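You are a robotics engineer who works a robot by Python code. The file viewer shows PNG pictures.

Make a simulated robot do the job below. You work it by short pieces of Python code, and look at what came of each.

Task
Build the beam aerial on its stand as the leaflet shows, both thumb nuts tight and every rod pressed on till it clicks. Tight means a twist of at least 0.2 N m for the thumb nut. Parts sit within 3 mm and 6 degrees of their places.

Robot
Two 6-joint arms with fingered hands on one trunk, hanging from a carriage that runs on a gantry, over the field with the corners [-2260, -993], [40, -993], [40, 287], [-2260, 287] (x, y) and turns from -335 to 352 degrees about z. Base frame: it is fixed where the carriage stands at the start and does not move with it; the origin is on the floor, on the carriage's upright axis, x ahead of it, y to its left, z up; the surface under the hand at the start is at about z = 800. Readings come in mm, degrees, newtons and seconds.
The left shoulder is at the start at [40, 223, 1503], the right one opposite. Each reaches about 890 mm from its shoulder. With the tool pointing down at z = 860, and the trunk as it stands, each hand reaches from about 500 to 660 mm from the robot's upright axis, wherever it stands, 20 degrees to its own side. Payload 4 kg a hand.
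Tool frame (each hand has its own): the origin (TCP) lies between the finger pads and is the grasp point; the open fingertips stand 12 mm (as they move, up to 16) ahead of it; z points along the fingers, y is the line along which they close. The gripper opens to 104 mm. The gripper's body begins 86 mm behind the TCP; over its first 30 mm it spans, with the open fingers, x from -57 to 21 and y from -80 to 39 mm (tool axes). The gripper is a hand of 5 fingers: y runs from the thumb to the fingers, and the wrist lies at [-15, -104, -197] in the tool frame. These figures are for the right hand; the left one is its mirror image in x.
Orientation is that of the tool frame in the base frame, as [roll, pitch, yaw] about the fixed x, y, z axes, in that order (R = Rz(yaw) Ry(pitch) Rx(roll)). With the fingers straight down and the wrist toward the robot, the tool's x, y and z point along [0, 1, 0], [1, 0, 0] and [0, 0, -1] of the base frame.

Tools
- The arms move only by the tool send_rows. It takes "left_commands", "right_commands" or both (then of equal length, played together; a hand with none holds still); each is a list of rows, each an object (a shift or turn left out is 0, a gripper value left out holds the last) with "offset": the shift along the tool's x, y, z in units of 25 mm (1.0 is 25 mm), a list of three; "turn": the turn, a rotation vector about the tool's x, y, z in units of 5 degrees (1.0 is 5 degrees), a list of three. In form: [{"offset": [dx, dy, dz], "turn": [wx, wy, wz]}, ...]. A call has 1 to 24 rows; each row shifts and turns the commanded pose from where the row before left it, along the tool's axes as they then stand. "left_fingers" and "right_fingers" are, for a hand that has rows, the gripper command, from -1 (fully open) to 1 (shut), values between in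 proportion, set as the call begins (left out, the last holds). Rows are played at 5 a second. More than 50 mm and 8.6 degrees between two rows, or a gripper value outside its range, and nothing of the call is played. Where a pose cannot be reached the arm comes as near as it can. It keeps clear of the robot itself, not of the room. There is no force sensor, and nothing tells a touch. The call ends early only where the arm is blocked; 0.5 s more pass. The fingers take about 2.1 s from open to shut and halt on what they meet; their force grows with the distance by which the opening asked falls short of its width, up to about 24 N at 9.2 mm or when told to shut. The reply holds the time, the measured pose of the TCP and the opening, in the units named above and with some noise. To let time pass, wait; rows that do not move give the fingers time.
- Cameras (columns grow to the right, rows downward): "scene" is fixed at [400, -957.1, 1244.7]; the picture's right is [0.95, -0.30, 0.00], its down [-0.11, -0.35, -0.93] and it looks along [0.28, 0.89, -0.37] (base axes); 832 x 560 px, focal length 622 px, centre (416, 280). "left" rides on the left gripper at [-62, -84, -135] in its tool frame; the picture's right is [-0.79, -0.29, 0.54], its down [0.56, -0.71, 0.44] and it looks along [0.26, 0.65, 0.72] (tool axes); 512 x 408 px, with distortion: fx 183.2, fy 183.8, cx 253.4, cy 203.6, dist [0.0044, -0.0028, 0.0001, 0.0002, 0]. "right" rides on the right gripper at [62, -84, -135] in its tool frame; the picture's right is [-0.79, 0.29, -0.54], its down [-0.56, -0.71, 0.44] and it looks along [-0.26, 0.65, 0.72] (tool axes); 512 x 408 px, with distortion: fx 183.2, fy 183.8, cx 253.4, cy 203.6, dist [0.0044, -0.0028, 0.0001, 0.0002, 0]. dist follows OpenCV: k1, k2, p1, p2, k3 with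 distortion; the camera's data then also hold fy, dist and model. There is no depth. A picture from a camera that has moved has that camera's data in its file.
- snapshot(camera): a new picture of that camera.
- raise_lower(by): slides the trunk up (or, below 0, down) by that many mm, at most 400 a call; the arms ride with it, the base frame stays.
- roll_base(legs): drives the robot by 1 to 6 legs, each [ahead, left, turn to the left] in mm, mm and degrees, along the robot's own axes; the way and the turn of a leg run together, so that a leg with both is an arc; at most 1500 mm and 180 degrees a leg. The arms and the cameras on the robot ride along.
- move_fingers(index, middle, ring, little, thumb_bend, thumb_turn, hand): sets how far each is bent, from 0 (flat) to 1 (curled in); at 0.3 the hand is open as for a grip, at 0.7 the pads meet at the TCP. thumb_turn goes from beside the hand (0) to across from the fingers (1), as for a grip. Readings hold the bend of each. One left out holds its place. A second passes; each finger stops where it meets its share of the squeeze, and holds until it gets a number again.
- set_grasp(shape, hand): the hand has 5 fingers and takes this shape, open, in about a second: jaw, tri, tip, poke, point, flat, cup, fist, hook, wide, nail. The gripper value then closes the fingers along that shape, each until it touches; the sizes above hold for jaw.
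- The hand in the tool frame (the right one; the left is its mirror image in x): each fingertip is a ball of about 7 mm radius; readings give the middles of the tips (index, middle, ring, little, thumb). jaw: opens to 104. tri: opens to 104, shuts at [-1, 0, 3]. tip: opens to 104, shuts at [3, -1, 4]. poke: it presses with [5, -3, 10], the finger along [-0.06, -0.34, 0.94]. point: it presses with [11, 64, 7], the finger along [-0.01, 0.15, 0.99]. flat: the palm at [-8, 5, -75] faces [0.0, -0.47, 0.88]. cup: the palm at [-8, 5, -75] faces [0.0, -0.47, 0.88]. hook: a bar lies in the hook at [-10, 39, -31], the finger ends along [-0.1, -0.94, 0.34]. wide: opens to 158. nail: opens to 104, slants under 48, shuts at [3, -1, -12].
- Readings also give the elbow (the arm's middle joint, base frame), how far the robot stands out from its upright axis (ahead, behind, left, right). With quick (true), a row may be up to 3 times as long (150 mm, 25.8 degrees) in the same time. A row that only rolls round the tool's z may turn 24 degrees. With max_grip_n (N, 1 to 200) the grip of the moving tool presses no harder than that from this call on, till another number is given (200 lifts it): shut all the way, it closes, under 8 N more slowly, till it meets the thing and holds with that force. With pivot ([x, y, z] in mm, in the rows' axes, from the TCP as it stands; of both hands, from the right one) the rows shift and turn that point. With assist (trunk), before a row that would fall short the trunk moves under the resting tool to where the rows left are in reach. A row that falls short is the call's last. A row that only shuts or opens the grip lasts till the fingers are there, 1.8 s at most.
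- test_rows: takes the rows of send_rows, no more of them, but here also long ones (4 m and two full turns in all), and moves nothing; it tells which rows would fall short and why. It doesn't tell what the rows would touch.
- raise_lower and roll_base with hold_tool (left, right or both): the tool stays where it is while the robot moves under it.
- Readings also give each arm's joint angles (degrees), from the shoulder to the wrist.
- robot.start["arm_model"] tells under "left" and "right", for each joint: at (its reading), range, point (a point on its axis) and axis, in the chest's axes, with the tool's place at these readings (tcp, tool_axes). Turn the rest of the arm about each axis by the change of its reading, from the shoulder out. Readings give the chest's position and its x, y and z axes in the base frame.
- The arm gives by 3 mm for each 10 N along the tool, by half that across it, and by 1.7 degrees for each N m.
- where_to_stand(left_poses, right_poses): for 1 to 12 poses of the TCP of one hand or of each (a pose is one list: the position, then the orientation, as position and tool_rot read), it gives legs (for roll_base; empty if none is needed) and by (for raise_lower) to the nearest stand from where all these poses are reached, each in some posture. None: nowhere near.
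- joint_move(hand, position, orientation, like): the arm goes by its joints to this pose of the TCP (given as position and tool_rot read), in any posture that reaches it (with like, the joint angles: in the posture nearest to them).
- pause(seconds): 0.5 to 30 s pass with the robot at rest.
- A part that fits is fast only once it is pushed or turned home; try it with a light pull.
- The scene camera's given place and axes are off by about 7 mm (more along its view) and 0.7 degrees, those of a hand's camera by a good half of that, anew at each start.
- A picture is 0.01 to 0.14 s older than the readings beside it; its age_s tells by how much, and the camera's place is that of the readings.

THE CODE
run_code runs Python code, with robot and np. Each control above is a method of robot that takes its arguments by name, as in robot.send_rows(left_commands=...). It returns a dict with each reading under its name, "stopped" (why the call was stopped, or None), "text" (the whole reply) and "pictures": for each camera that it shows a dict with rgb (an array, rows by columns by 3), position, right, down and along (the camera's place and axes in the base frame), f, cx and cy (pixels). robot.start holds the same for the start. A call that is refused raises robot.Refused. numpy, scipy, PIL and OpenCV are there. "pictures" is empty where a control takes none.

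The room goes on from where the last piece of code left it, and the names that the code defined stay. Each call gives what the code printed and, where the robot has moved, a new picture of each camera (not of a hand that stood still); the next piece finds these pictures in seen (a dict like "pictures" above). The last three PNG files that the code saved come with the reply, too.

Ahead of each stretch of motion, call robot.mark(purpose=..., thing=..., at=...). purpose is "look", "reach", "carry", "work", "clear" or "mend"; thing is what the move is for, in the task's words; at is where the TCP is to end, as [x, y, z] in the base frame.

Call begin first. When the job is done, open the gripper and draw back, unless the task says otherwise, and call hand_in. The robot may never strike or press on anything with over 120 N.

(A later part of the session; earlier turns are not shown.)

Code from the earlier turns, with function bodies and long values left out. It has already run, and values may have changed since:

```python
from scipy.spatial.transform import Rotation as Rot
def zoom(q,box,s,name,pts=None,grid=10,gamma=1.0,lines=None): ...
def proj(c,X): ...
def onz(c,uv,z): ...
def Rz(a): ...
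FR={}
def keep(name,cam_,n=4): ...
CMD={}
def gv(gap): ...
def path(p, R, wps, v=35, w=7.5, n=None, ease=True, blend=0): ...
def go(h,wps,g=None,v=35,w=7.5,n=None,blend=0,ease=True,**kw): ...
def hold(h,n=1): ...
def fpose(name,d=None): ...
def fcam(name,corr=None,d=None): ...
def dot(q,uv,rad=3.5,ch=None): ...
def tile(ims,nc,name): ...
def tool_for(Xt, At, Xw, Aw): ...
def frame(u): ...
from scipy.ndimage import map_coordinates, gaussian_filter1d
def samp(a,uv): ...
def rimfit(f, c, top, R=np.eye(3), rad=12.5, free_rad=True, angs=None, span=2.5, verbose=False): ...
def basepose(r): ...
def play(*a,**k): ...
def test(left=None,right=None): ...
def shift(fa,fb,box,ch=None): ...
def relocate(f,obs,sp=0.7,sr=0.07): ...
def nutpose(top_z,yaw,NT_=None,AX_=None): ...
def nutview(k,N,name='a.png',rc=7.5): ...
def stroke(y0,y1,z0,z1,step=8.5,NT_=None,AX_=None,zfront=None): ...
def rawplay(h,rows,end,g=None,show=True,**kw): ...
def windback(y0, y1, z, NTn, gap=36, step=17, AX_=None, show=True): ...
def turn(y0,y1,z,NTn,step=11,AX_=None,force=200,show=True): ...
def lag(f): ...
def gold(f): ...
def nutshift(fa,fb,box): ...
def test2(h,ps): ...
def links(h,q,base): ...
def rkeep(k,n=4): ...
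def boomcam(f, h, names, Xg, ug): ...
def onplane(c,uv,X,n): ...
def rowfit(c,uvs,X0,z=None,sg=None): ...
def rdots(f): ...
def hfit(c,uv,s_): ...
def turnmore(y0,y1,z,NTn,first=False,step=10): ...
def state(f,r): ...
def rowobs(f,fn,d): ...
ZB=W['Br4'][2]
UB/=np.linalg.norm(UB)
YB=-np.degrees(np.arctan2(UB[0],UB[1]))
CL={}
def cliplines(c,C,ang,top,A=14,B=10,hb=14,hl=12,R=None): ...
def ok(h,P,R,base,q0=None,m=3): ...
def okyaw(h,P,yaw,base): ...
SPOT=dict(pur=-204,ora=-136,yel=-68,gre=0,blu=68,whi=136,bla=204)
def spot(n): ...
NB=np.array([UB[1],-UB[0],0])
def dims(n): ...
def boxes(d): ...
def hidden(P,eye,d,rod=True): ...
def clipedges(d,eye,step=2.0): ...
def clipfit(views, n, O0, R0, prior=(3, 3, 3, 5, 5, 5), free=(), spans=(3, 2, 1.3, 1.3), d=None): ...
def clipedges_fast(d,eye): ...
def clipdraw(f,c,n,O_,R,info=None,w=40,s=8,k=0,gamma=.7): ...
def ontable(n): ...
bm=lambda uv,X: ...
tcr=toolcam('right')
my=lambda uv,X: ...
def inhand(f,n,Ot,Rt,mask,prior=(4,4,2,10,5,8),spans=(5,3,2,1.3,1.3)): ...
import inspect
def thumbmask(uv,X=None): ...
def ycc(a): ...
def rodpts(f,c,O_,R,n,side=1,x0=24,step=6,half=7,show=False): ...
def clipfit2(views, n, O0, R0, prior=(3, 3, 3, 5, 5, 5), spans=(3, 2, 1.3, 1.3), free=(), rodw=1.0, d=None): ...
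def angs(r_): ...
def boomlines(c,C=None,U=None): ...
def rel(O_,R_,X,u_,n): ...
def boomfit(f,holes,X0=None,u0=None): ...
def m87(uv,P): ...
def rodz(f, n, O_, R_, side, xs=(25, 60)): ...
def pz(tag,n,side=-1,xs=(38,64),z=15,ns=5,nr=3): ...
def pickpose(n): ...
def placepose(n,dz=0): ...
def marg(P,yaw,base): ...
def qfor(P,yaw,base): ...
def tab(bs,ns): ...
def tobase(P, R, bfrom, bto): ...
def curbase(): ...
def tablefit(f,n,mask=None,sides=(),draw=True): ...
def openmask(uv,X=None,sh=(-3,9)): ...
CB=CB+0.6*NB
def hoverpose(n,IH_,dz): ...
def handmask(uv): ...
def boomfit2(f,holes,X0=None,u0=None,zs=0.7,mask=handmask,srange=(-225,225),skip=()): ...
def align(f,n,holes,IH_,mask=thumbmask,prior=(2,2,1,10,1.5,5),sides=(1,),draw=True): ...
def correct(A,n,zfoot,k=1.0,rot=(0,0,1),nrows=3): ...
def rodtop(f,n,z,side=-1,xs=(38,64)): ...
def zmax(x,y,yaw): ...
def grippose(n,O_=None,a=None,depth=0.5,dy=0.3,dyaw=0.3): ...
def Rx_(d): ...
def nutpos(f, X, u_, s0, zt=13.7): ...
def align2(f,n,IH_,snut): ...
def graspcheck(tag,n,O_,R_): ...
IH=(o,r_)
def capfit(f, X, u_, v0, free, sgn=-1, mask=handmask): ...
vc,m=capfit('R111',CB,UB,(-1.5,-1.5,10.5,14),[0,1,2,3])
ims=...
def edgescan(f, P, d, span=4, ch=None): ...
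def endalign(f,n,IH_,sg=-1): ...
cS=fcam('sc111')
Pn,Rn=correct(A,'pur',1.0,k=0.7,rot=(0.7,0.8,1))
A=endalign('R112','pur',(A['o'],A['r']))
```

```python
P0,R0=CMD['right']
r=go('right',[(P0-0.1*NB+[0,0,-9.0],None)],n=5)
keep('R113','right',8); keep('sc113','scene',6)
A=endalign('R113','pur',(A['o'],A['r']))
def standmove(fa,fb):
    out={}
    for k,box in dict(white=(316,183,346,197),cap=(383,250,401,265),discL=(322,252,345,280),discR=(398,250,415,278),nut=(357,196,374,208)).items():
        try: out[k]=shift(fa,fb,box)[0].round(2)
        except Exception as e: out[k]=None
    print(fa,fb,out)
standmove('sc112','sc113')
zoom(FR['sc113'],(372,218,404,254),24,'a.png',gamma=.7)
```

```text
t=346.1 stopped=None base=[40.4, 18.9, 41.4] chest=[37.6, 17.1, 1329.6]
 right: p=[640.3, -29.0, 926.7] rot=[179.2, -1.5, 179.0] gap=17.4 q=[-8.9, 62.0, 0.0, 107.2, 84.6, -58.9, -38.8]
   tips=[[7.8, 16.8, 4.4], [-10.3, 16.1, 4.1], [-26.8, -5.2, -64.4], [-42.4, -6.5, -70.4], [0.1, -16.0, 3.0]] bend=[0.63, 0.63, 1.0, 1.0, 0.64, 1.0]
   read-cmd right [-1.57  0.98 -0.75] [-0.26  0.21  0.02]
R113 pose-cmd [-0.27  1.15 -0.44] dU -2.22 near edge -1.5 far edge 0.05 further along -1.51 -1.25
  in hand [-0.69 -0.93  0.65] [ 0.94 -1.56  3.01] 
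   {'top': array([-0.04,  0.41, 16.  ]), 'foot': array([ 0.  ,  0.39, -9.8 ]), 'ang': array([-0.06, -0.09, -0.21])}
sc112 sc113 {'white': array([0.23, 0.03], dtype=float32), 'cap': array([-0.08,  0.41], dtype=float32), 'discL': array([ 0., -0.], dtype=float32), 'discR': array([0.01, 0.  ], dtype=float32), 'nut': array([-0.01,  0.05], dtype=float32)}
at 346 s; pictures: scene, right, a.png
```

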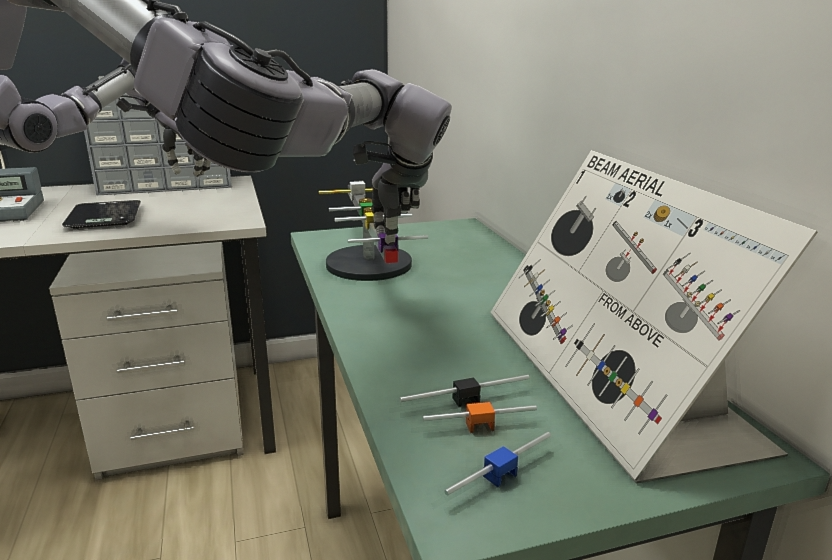

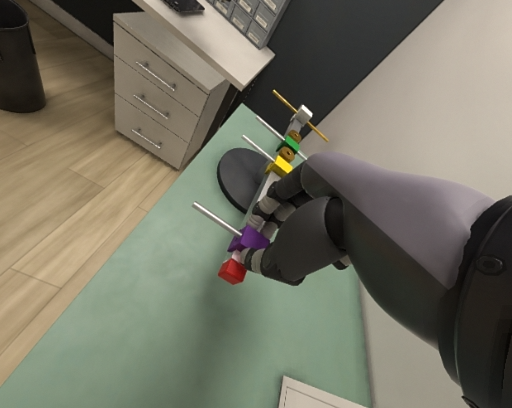

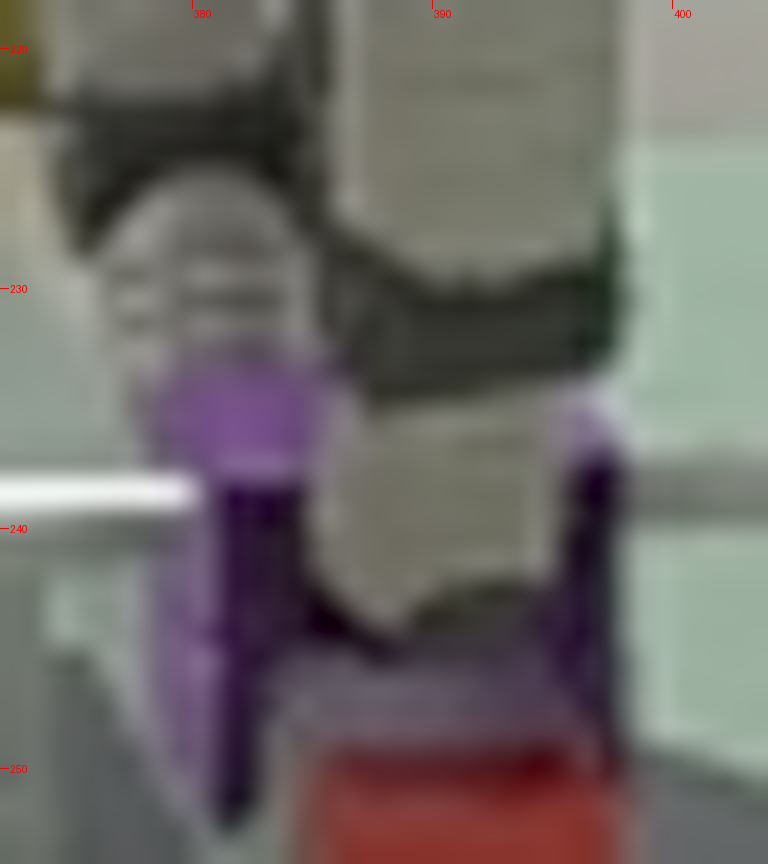

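```python
P0,R0=CMD['right']
robot.mark(purpose='work',thing='purple rod clip',at=[float(x) for x in P0+[0,0,-4.8]])
r=go('right',[(P0-0.2*UB+[0,0,-4.8],None)],n=4)
keep('R114','right',8); keep('sc114','scene',6)
A=endalign('R114','pur',(A['o'],A['r']))
standmove('sc113','sc114')
print('white',rodtop('sc113','whi',24),rodtop('sc114','whi',24),'purple',[rodtop(f,'pur',z,-1,(45,58)) for f,z in [('sc111',31),('sc112',26),('sc113',16),('sc114',14)]])
tile([zoom(FR[f],(372,218,404,268),18,None,gamma=.7) for f in ('sc113','sc114')],2,'a.png')
```

```text
t=347.2 stopped=None base=[40.4, 18.9, 41.4] chest=[37.7, 17.3, 1329.7]
 right: p=[641.1, -29.2, 923.9] rot=[179.1, -1.5, 179.0] gap=17.4 q=[-9.1, 61.6, 0.0, 106.9, 84.5, -58.7, -39.3]
   tips=[[7.0, 16.4, 3.4], [-10.3, 16.1, 4.1], [-27.0, -4.4, -64.4], [-42.4, -6.5, -70.4], [0.1, -16.0, 3.0]] bend=[0.63, 0.63, 1.0, 1.0, 0.64, 1.0]
   read-cmd right [-0.76  0.98  1.25] [-0.16  0.2   0.02]
R114 pose-cmd [-0.59  0.42  1.5 ] dU -3.04 near edge -1.47 far edge -1.81 further along -2.96 -1.12
  in hand [-0.9  -0.53  0.7 ] [ 0.77 -1.54  2.27] 
   {'top': array([ 0.96,  0.7 , 13.1 ]), 'foot': array([  1.  ,   0.79, -12.7 ]), 'ang': array([ 0.18, -0.09,  0.48])}
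sc113 sc114 {'white': array([-0.24, -0.01], dtype=float32), 'cap': array([0.18, 0.05], dtype=float32), 'discL': array([ 0.01, -0.01], dtype=float32), 'discR': array([0.01, 0.01], dtype=float32), 'nut': array([ 0.07, -0.06], dtype=float32)}
white 24.09 24.21 purple [np.float64(34.51), np.float64(27.92), np.float64(14.62), np.float64(13.97)]
at 347 s; pictures: scene, right, a.png
```

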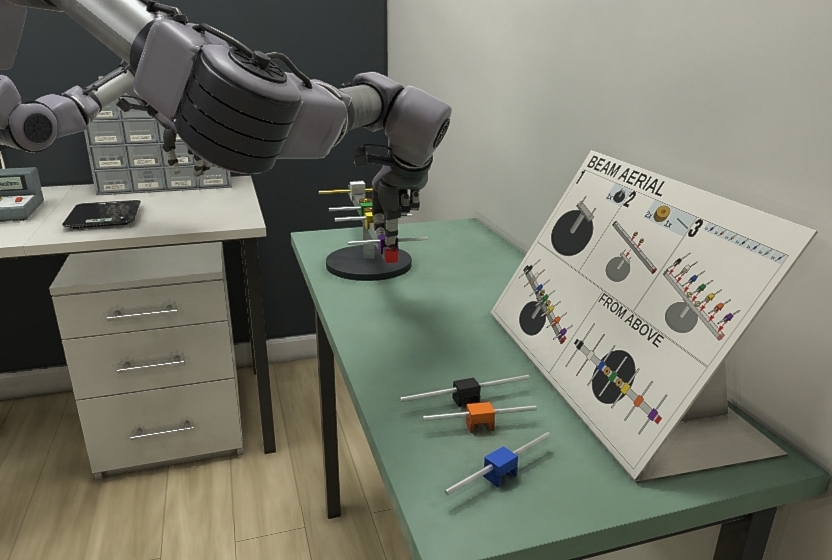

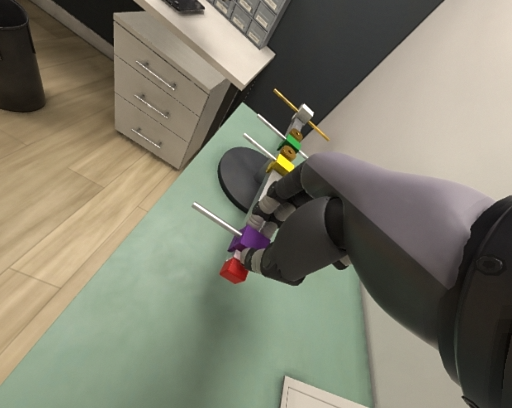

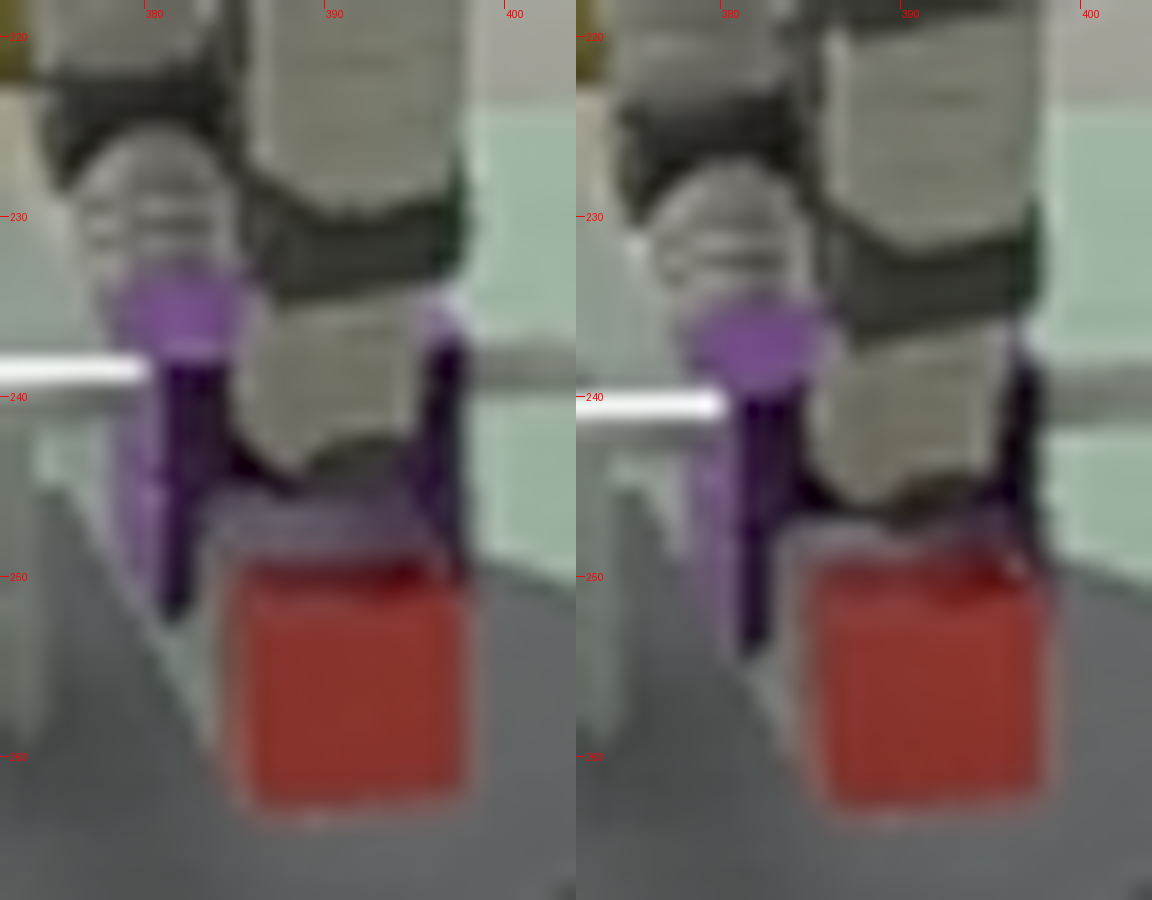

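```python
P0,R0=CMD['right']
ps=[(P0+[0,0,1.8],R0)]+path(P0+[0,0,1.8],R0,[(P0+[0,0,6.3],None)],n=3)
r=play(right=ps,rf=1,max_grip_n=2)
keep('R115','right',6); keep('sc115','scene',6)
standmove('sc114','sc115'); print('rod shift',shift('sc114','sc115',(346,237,362,250)),'hand',fpose('R115')[0]-fpose('R114')[0])
tile([zoom(FR[f],(345,218,405,268),14,None,gamma=.7) for f in ('sc114','sc115')],2,'a.png')
```

```text
t=348.5 stopped=None base=[40.4, 18.9, 41.4] chest=[37.4, 17.4, 1329.7]
 right: p=[640.6, -29.7, 929.0] rot=[179.1, -1.5, 179.0] gap=17.6 q=[-9.3, 62.6, 0.0, 107.3, 85.1, -58.4, -38.9]
   tips=[[7.3, 18.0, 4.4], [-9.7, 17.5, 4.9], [-27.6, -5.9, -60.5], [-41.7, -8.4, -67.5], [-0.5, -17.5, 3.3]] bend=[0.61, 0.62, 0.99, 1.0, 0.63, 1.0]
   read-cmd right [-1.26  0.48  0.05] [-0.16  0.2   0.02]
sc114 sc115 {'white': array([ 0.02, -0.01], dtype=float32), 'cap': array([0.21, 0.02], dtype=float32), 'discL': array([-0.  ,  0.01], dtype=float32), 'discR': array([-0., -0.], dtype=float32), 'nut': array([-0.03, -0.02], dtype=float32)}
rod shift (array([0.55, 0.11], dtype=float32), 0.981) hand [-0.59 -0.15  4.25]
at 348 s; pictures: scene, right, a.png
```

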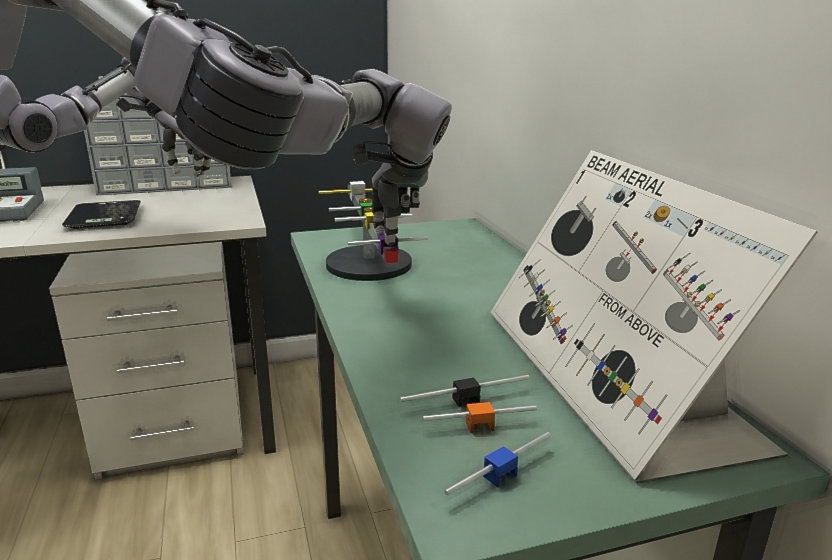

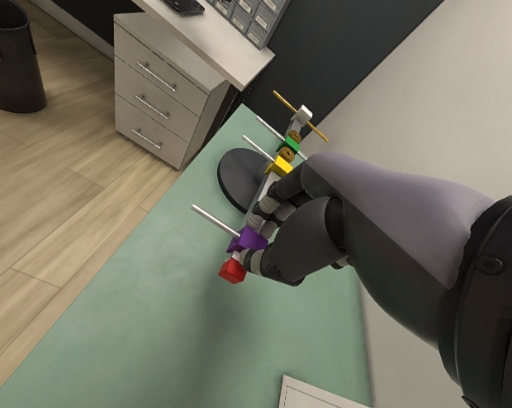

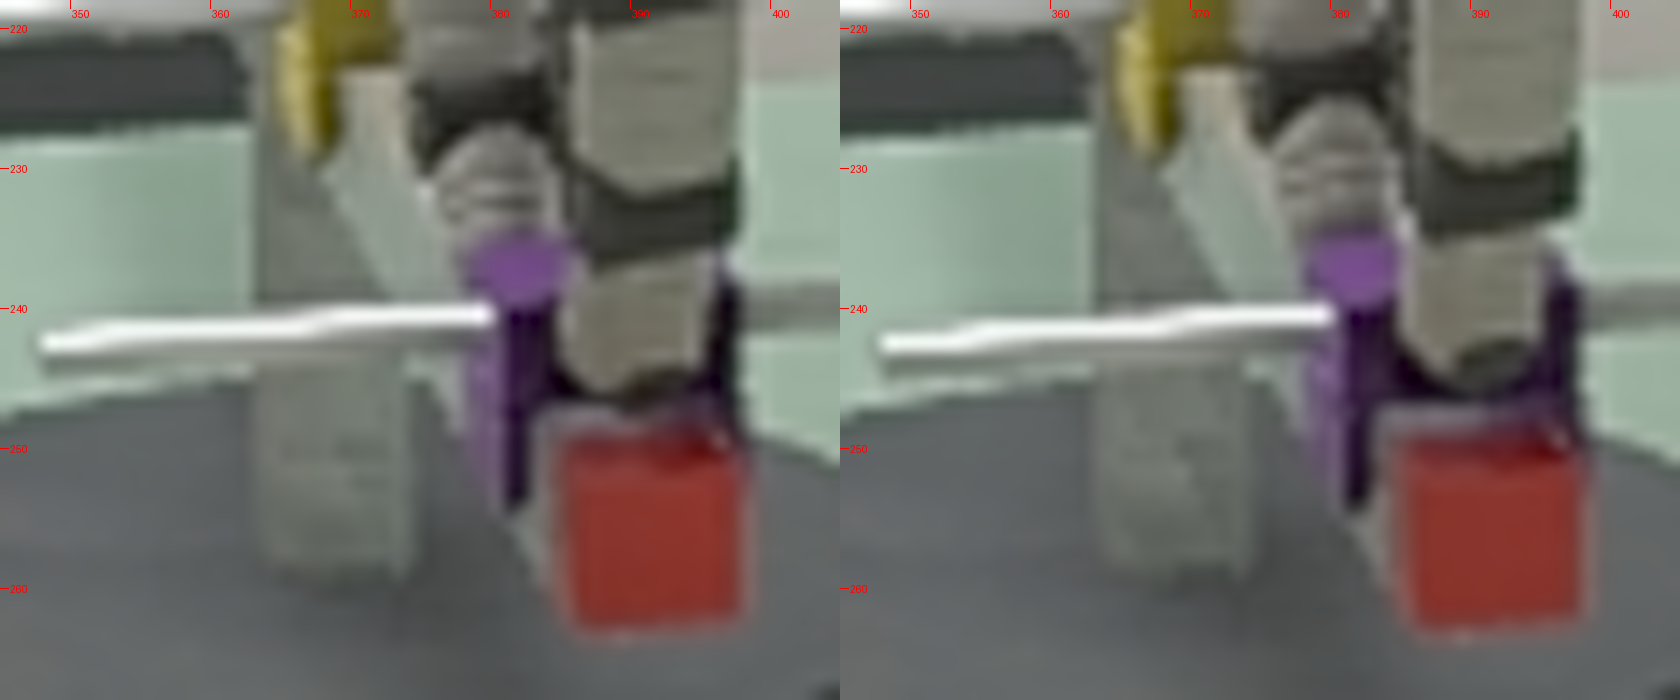

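```python
PLACED=['yel','whi','gre','pur']
P0,R0=CMD['right']
Pg,Rg=grippose('bla',dy=0.5,dyaw=1.0)
robot.mark(purpose='clear',thing='purple rod clip',at=[float(x) for x in P0+[0,0,20]])
r=play(right=hold('right',1)+path(P0,R0,[(P0+[0,0,16],None)],n=2,ease=False),rf=gv(31),max_grip_n=12,show=())
robot.mark(purpose='reach',thing='black rod clip',at=[float(x) for x in Pg])
P0,R0=CMD['right']
ps=path(P0,R0,[(np.array([676,-58,950.]),None),(np.array([703,-110,930.]),Rg),(np.array([695,-205,884.]),Rg),(Pg+[10,26,34],Rg),(Pg+[0,0,26],Rg)],v=38,blend=0.5)
print(len(ps),test(right=ps))
r=play(right=ps)
keep('R116','right',8); keep('sc116','scene',8)
Ob,Rb_,ab,im1=tablefit('R116','bla',openmask,(-1,))
Oo,Ro_,ao,im2=tablefit('R116','ora',None,(-1,1))
tile([im1,im2],2,'a.png')
standmove('sc108','sc116')
```

```text
t=350.5 stopped=None base=[40.4, 18.9, 41.4] chest=[37.7, 17.1, 1329.6]
   read-cmd right [-0.16  0.68  1.55] [-0.16  0.1   0.12]
11 every row is in reach
t=353.1 stopped=None base=[40.4, 18.9, 41.4] chest=[37.7, 17.1, 1329.6]
 right: p=[663.8, -331.1, 852.4] rot=[179.8, 0.2, -177.4] gap=30.0 q=[-24.6, 74.4, 0.0, 56.6, 132.9, -66.5, -107.3]
   tips=[[8.3, 22.7, 4.1], [-9.8, 23.3, 3.7], [-26.5, -6.1, -55.1], [-42.1, -10.1, -61.8], [0.9, -23.2, 3.0]] bend=[0.58, 0.58, 0.95, 0.96, 0.59, 1.0]
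   read-cmd right [ 2.    2.43 -0.4 ] [ 0.21 -0.19 -0.08]
bla [ 663.37 -332.21  822.75] 1.63 was [ 662.98 -332.97  826.3 ] 1.68 rms 0.35 57 10
ora [ 657.77 -389.26  826.17] -6.94 was [ 659.69 -387.69  826.3 ] -6.87 rms 0.26 76 8
sc108 sc116 {'white': array([ 0., -0.], dtype=float32), 'cap': array([0.43, 0.12], dtype=float32), 'discL': array([-0.01, -0.  ], dtype=float32), 'discR': array([-0.1, -0.1], dtype=float32), 'nut': array([ 0.03, -0.01], dtype=float32)}
at 353 s; pictures: scene, right, a.png
```

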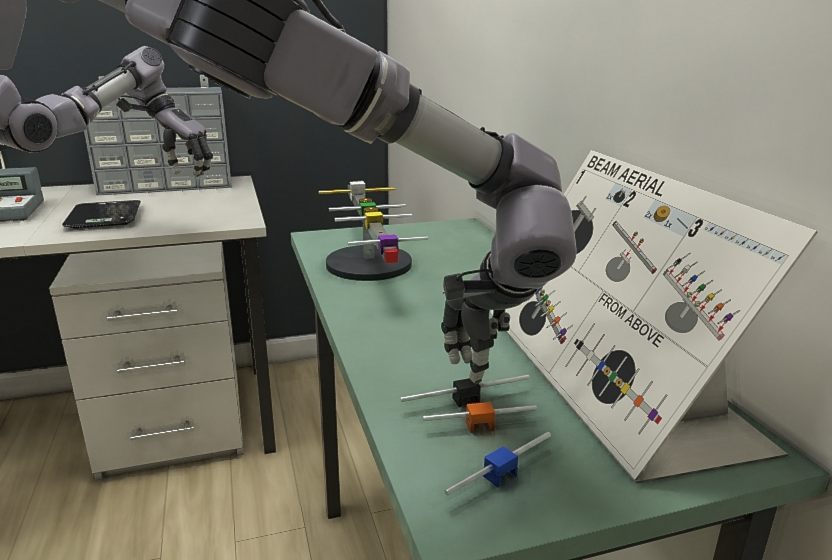

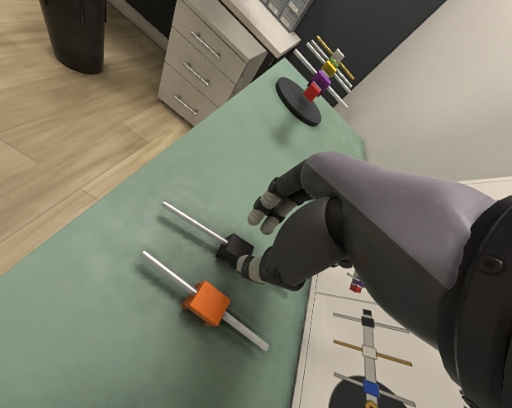

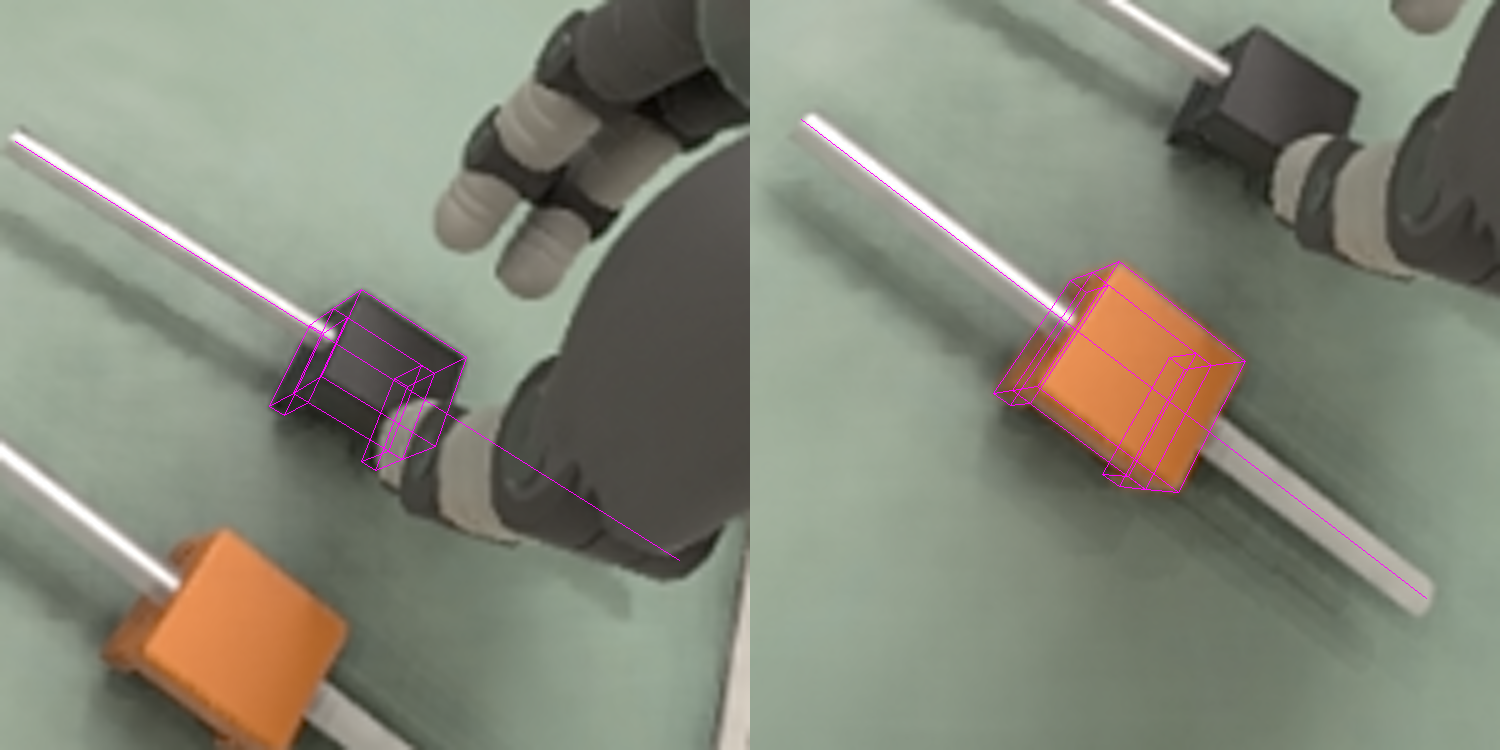

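```python
src=inspect.getsource(clipfit2).replace("v[:6]/np.array(prior,float)*2,v[6:]/1.5]","hard(v[:6]/np.array(prior,float)*2),v[6:]/1.5]")
def hard(r): return np.sign(r)*1.5*np.sqrt(np.expm1(np.minimum((r/1.5)**2,200)))
exec(src)
Ob,Rb_,ab,im1=tablefit('R116','bla',openmask,(-1,))
CL['ora']['c']=np.r_[Oo[:2],820.3]; CL['ora']['ang']=ao
Ob[2]=826.3
Pg,Rg=grippose('bla',Ob,ab,depth=0.3,dy=0.8,dyaw=1.0); Pg[0]-=0.8; print(Pg)
r=go('right',[(Pg+[0,0,14],Rg),(Pg,Rg)],v=10)
o,r_,info=graspcheck('117','bla',Ob,Rb_)
clipdraw('R117',tcr,'bla',o,r_,info,w=70,s=7).save('a.png')
```

```text
bla [ 662.34 -334.08  826.09] 1.51 was [ 662.98 -332.97  826.3 ] 1.68 rms 0.41 57 10
[ 660.38 -334.93  826.6 ]
t=354.2 stopped=None base=[40.4, 18.9, 41.4] chest=[37.6, 17.3, 1329.6]
 right: p=[660.3, -332.9, 827.2] rot=[179.8, 0.1, -177.4] gap=30.0 q=[-17.0, 68.5, 0.0, 52.2, 123.9, -69.6, -107.3]
   tips=[[8.3, 22.7, 4.1], [-9.8, 23.3, 3.7], [-26.5, -6.1, -55.1], [-42.1, -10.1, -61.8], [0.9, -23.2, 3.0]] bend=[0.58, 0.58, 0.95, 0.96, 0.59, 1.0]
   read-cmd right [-0.08  2.03  0.6 ] [ 0.2  -0.09  0.09]
by pose [-1.83 -0.42  0.43] [ 0.27 -0.07  1.02]
by picture [-1.84 -0.8   0.64] [ 0.4  -0.19  1.25]
at 354 s; pictures: scene, right, a.png
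```

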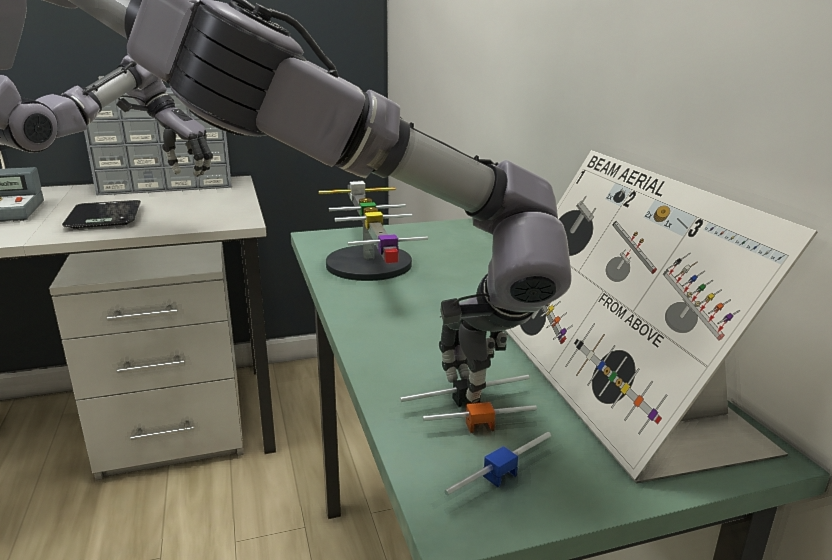

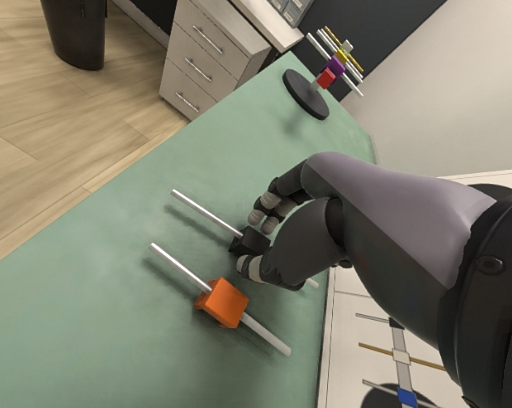

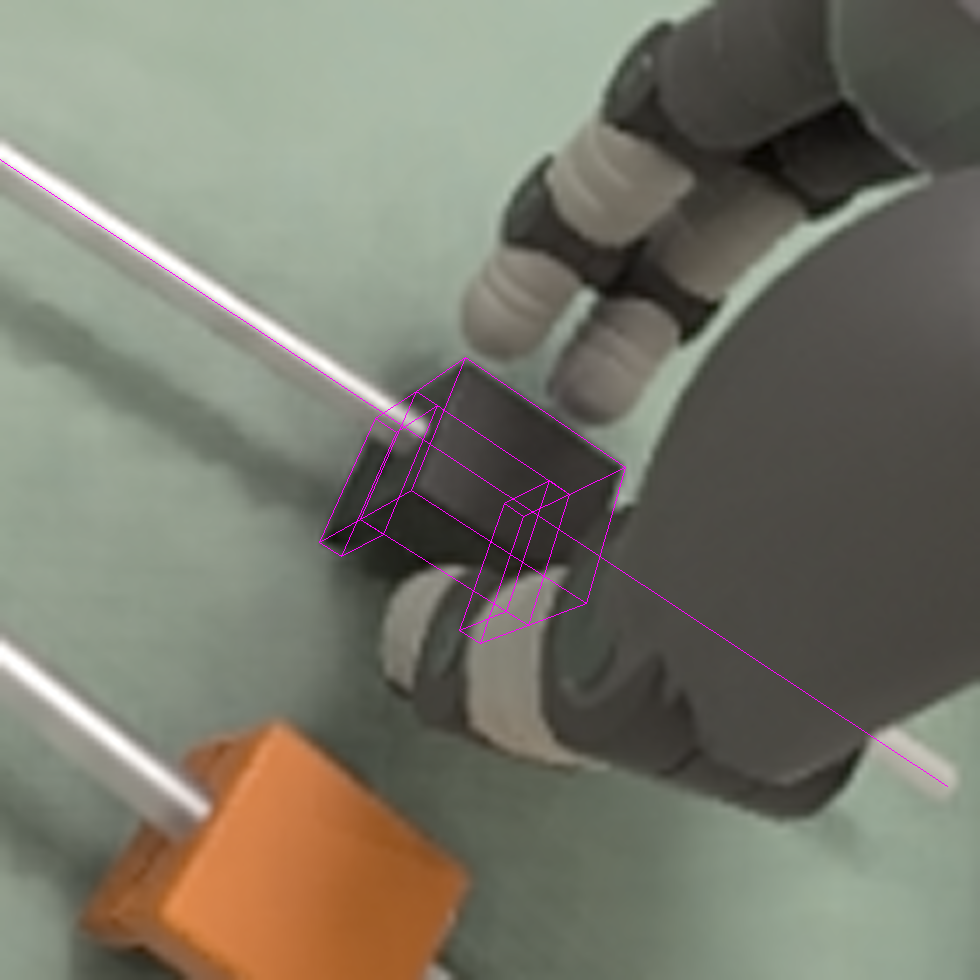

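```python
r=play(right=hold('right',1),rf=1,max_grip_n=12)
keep('R118','right',8)
o,r_,info=clipfit2([('R118',tcr,thumbmask,(1,))],'bla',o,r_,prior=(3,3,.4,6,1,5)); print(o,angs(r_),info['rms'],info['n'])
assert 14<r['right_finger_gap']<21 and np.abs(angs(r_)).max()<6
IH=(o,r_)
BIAS=-0.8*NB-2.3*UB+np.array([0,0,0.5])
Ph,Rh=hoverpose('bla',IH,3.5); Ph=Ph+BIAS; print(Ph,Rot.from_matrix(Rh).as_euler('xyz',degrees=True))
P0,R0=CMD['right']
robot.mark(purpose='carry',thing='black rod clip',at=[float(x) for x in Ph-[0,0,15.7]])
ps=path(P0,R0,[(P0+[0,0,10],None)],n=1,ease=False)
ps+=path(P0+[0,0,10],R0,[(np.array([672,-290,856.]),None),(np.array([694,-175,894.]),None),(np.array([701,-108,938.]),None),(np.array([693,-58,968.]),Rh),(np.array([668,60,978.]),Rh),(Ph+[-1,-35,37],Rh),(Ph+[0,0,20],Rh),(Ph+[0,0,5],Rh)],v=42,blend=0.5)+[(Ph+[0,0,1.5],Rh),(Ph,Rh)]
print(len(ps),test(right=ps)); print(np.array([p for p,R in ps]))
r=play(right=ps)
keep('R119','right',10); keep('sc119','scene',8)
tile([zoom(FR['R119'],(150,170,330,408),4,None,gamma=.7),zoom(FR['sc119'],(305,145,405,245),10,None,gamma=.6)],2,'a.png')
```

```text
t=355.7 stopped=None base=[40.4, 18.9, 41.4] chest=[37.6, 17.2, 1329.6]
 right: p=[660.4, -333.0, 827.4] rot=[179.9, 0.1, -177.4] gap=17.3 q=[-17.1, 68.5, 0.0, 52.3, 124.0, -69.5, -107.3]
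   tips=[[7.5, 16.5, 3.6], [-10.5, 17.0, 3.4], [-26.1, -6.4, -60.9], [-42.1, -10.0, -67.1], [0.2, -15.1, 2.8]] bend=[0.62, 0.63, 0.99, 1.0, 0.64, 1.0]
   read-cmd right [0.02 1.93 0.8 ] [ 0.1  -0.1   0.09]
[-1.88 -0.69  0.69] [ 1.77 -0.49  2.22] 0.4472648730559933 40
[667.75 377.53 940.84] [178.22  -0.45 178.41]
23 every row is in reach
[[ 660.38 -334.93  836.6 ]
 [ 665.6  -314.72  845.33]
 [ 674.37 -277.35  860.11]
 [ 681.77 -238.95  872.87]
 [ 689.12 -200.51  885.57]
 [ 695.16 -163.34  901.86]
 [ 698.81 -129.    924.21]
 [ 698.74  -94.31  946.2 ]
 [ 692.83  -58.48  965.31]
 [ 684.68  -18.73  971.33]
 [ 676.18   21.38  974.73]
 [ 668.94   61.74  977.61]
 [ 667.81  102.84  977.98]
 [ 667.63  143.98  977.95]
 [ 667.45  185.13  977.93]
 [ 667.27  226.27  977.91]
 [ 667.08  267.41  977.88]
 [ 666.9   308.55  977.86]
 [ 667.02  349.24  973.5 ]
 [ 667.68  375.1   957.44]
 [ 667.75  377.53  945.84]
 [ 667.75  377.53  942.34]
 [ 667.75  377.53  940.84]]
t=360.7 stopped=None base=[40.4, 18.9, 41.4] chest=[37.6, 17.1, 1329.6]
 right: p=[668.9, 379.1, 940.0] rot=[178.4, -0.4, 178.6] gap=17.1 q=[52.6, -3.9, 0.0, 46.1, 25.3, -71.4, -46.7]
   tips=[[7.5, 16.5, 3.6], [-10.3, 16.2, 3.7], [-26.8, -5.9, -65.8], [-42.2, -7.0, -70.3], [0.9, -15.4, 2.7]] bend=[0.63, 0.64, 1.0, 1.0, 0.64, 1.0]
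   read-cmd right [ 1.15  1.57 -0.84] [-0.18 -0.05  0.19]
at 361 s; pictures: scene, right, a.png
```

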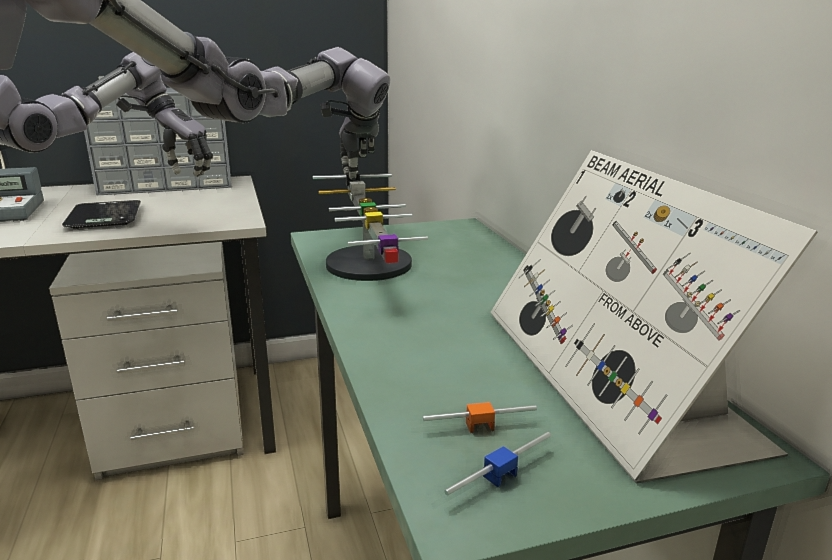

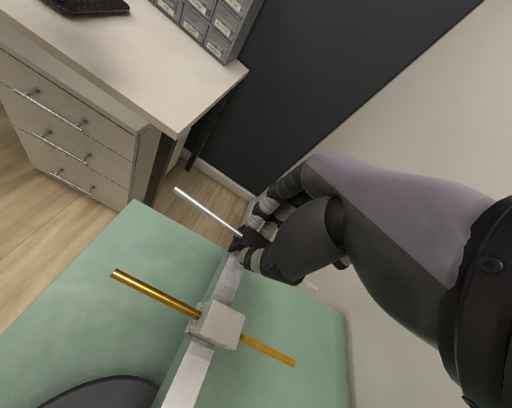

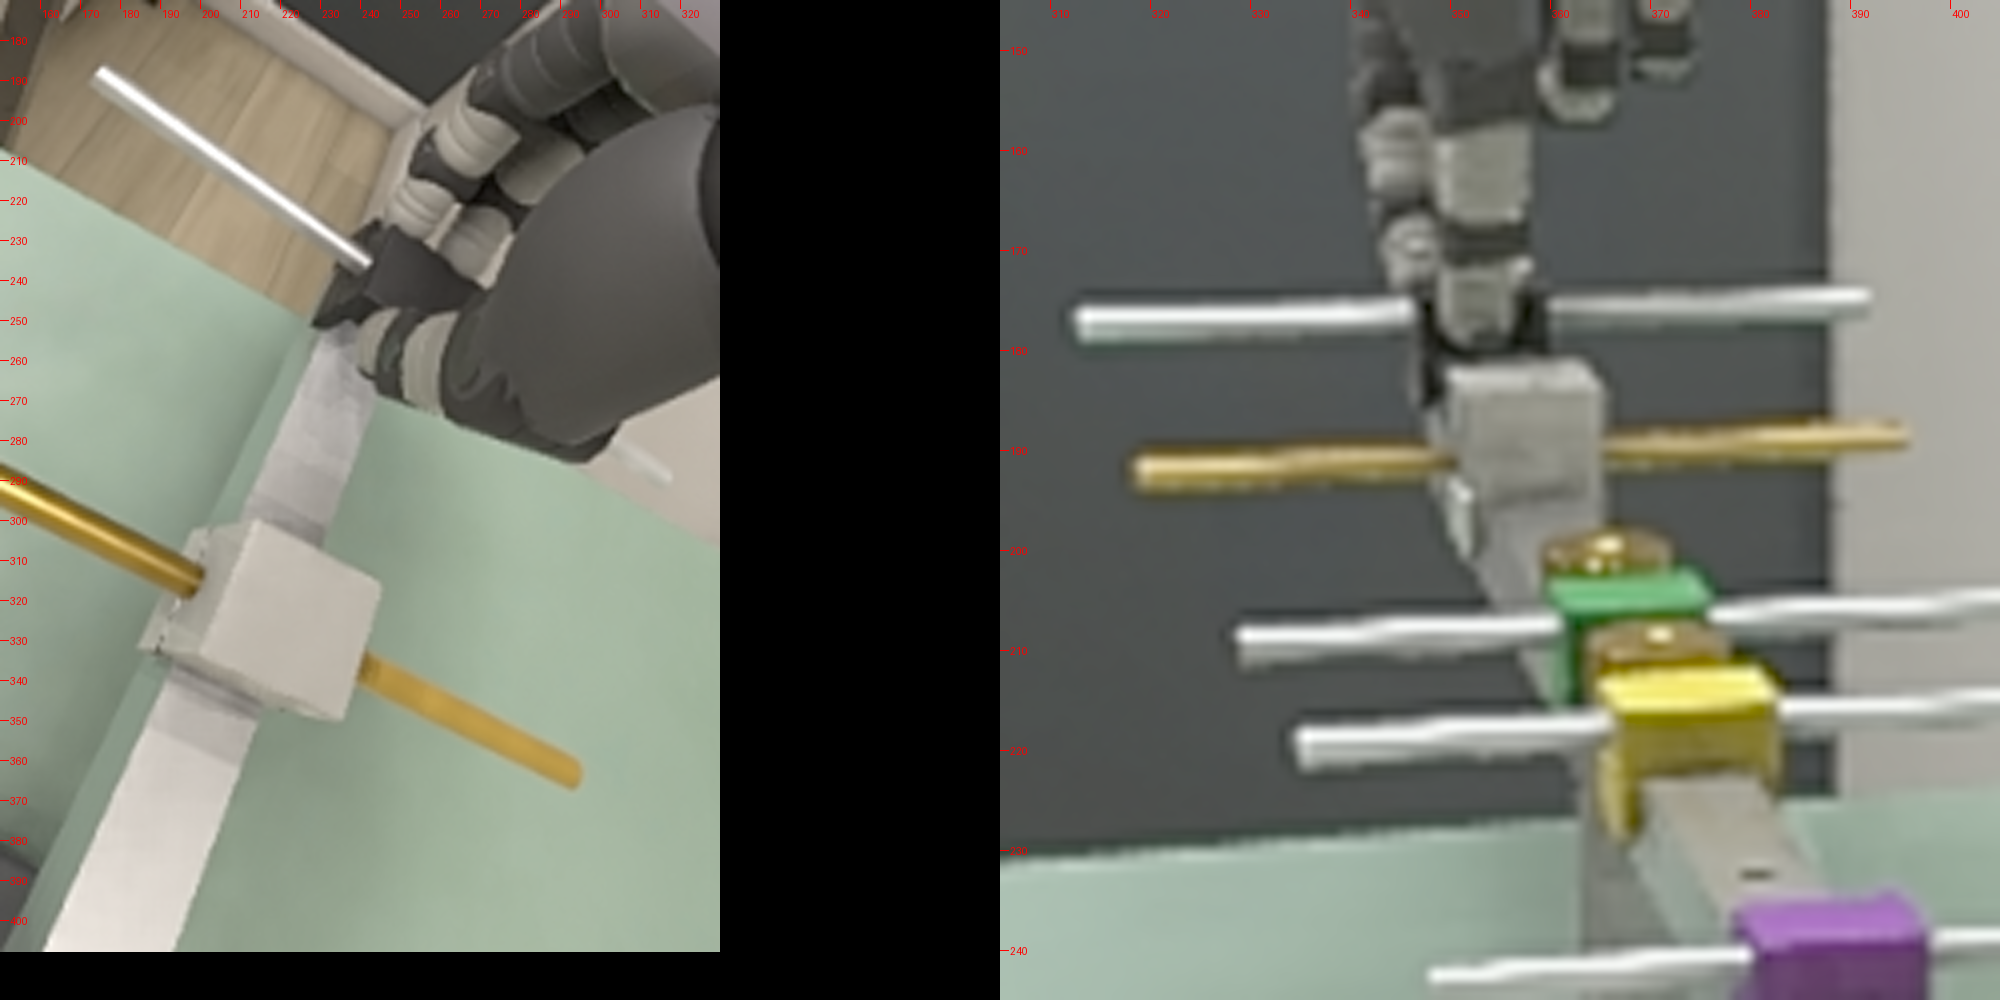

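```python
def rodpts(f,c,O_,R,n,side=1,x0=24,step=6,half=7,show=False):
    d=dims(n); Y,Cb,Cr=ycc(FR[f]['f32']); out=[]
    for x in np.arange(x0,d['L']-6,step):
        X=O_+R@[side*x,0,-d['rz']]; uv=proj(c,X); t=proj(c,X+R[:,0])-uv; t/=np.linalg.norm(t); nr=np.array([-t[1],t[0]]); okk=False
        for it in range(3):
            ts=np.arange(-half,half+.01,.25); q=uv+ts[:,None,None]*nr+np.arange(-2.5,2.6,.5)[None,:,None]*t
            cr=map_coordinates(Cr,[q[...,1]-.5,q[...,0]-.5],order=1,mode='nearest').mean(1); cb=map_coordinates(Cb,[q[...,1]-.5,q[...,0]-.5],order=1,mode='nearest').mean(1)
            e=np.r_[cr[:5],cr[-5:]].mean(); eb=np.r_[cb[:5],cb[-5:]].mean()
            if e<-4: pr=cr
            elif eb<-8 and n!='whi': pr=cb
            else: okk=False; break
            bg=np.interp(ts,[ts[2],ts[-3]],[pr[:5].mean(),pr[-5:].mean()]); w=np.clip(pr-bg,0,None); w=np.clip(w-.25*w.max(),0,None)
            if w.sum()<=0: okk=False; break
            uv=uv+nr*(w*ts).sum()/w.sum(); okk=w.max()>3 and abs(pr[:5].mean()-pr[-5:].mean())<3.5
        if okk: out.append((side*x,uv,nr))
    return out
def align3(f,n,IH_,ref,prior=(1,1,.4,3,1,4),draw=False,mask=thumbmask):
    A=align(f,n,[],IH_,prior=prior,draw=draw,mask=mask); c=fcam(f)
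    dU=(A['X']-CB)@UB; X0=A['X']-(dU+2)*UB
    Or,Rr,inf=clipfit2([(f,c,lambda uv,X:handmask(uv),(-1,1))],ref,X0+SPOT[ref]*A['u']+[0,0,dims(ref)['hb']],Rz(YB),prior=(2,4,.2,.5,.5,2),spans=(4,3,2,1.3,1.3))
    q=rel(Or,Rr,A['X'],A['u'],ref); A['foot'][1]-=q['top'][1]; A['top'][1]-=q['top'][1]
    print('   ref',ref,q['top'],q['ang'],'abs dU',round(dU+q['top'][1],2),'rms',round(inf['rms'],2),'\n   => foot',A['foot'],'top',A['top']); return A
A=align3('R119','bla',IH,'whi',draw=True)
tile([zoom(FR[f],(165,175,285,275),8,None,gamma=.5) for f in ('R118','R119')],2,'a.png')
```

```text
R119 pose-cmd [ 0.46  0.25 -1.15] boom [-0.35  0.   -0.01] -3.86 w -0.04 rms 0.15 43 holes []
  in hand [-1.31 -1.29  0.83] [ 1.32 -1.05  4.51] rms 0.48 42 10 
   {'top': array([-0.69, -2.65, 28.52]), 'foot': array([-0.45, -2.49,  2.72]), 'ang': array([ 0.36, -0.54, -2.16])}
   ref whi [-0.23 -2.02 23.59] [ 0.15 -0.17  0.81] abs dU -2.02 rms 0.27 
   => foot [-0.45 -0.47  2.72] top [-0.69 -0.63 28.52]
at 361 s; pictures: b.png, a.png
```

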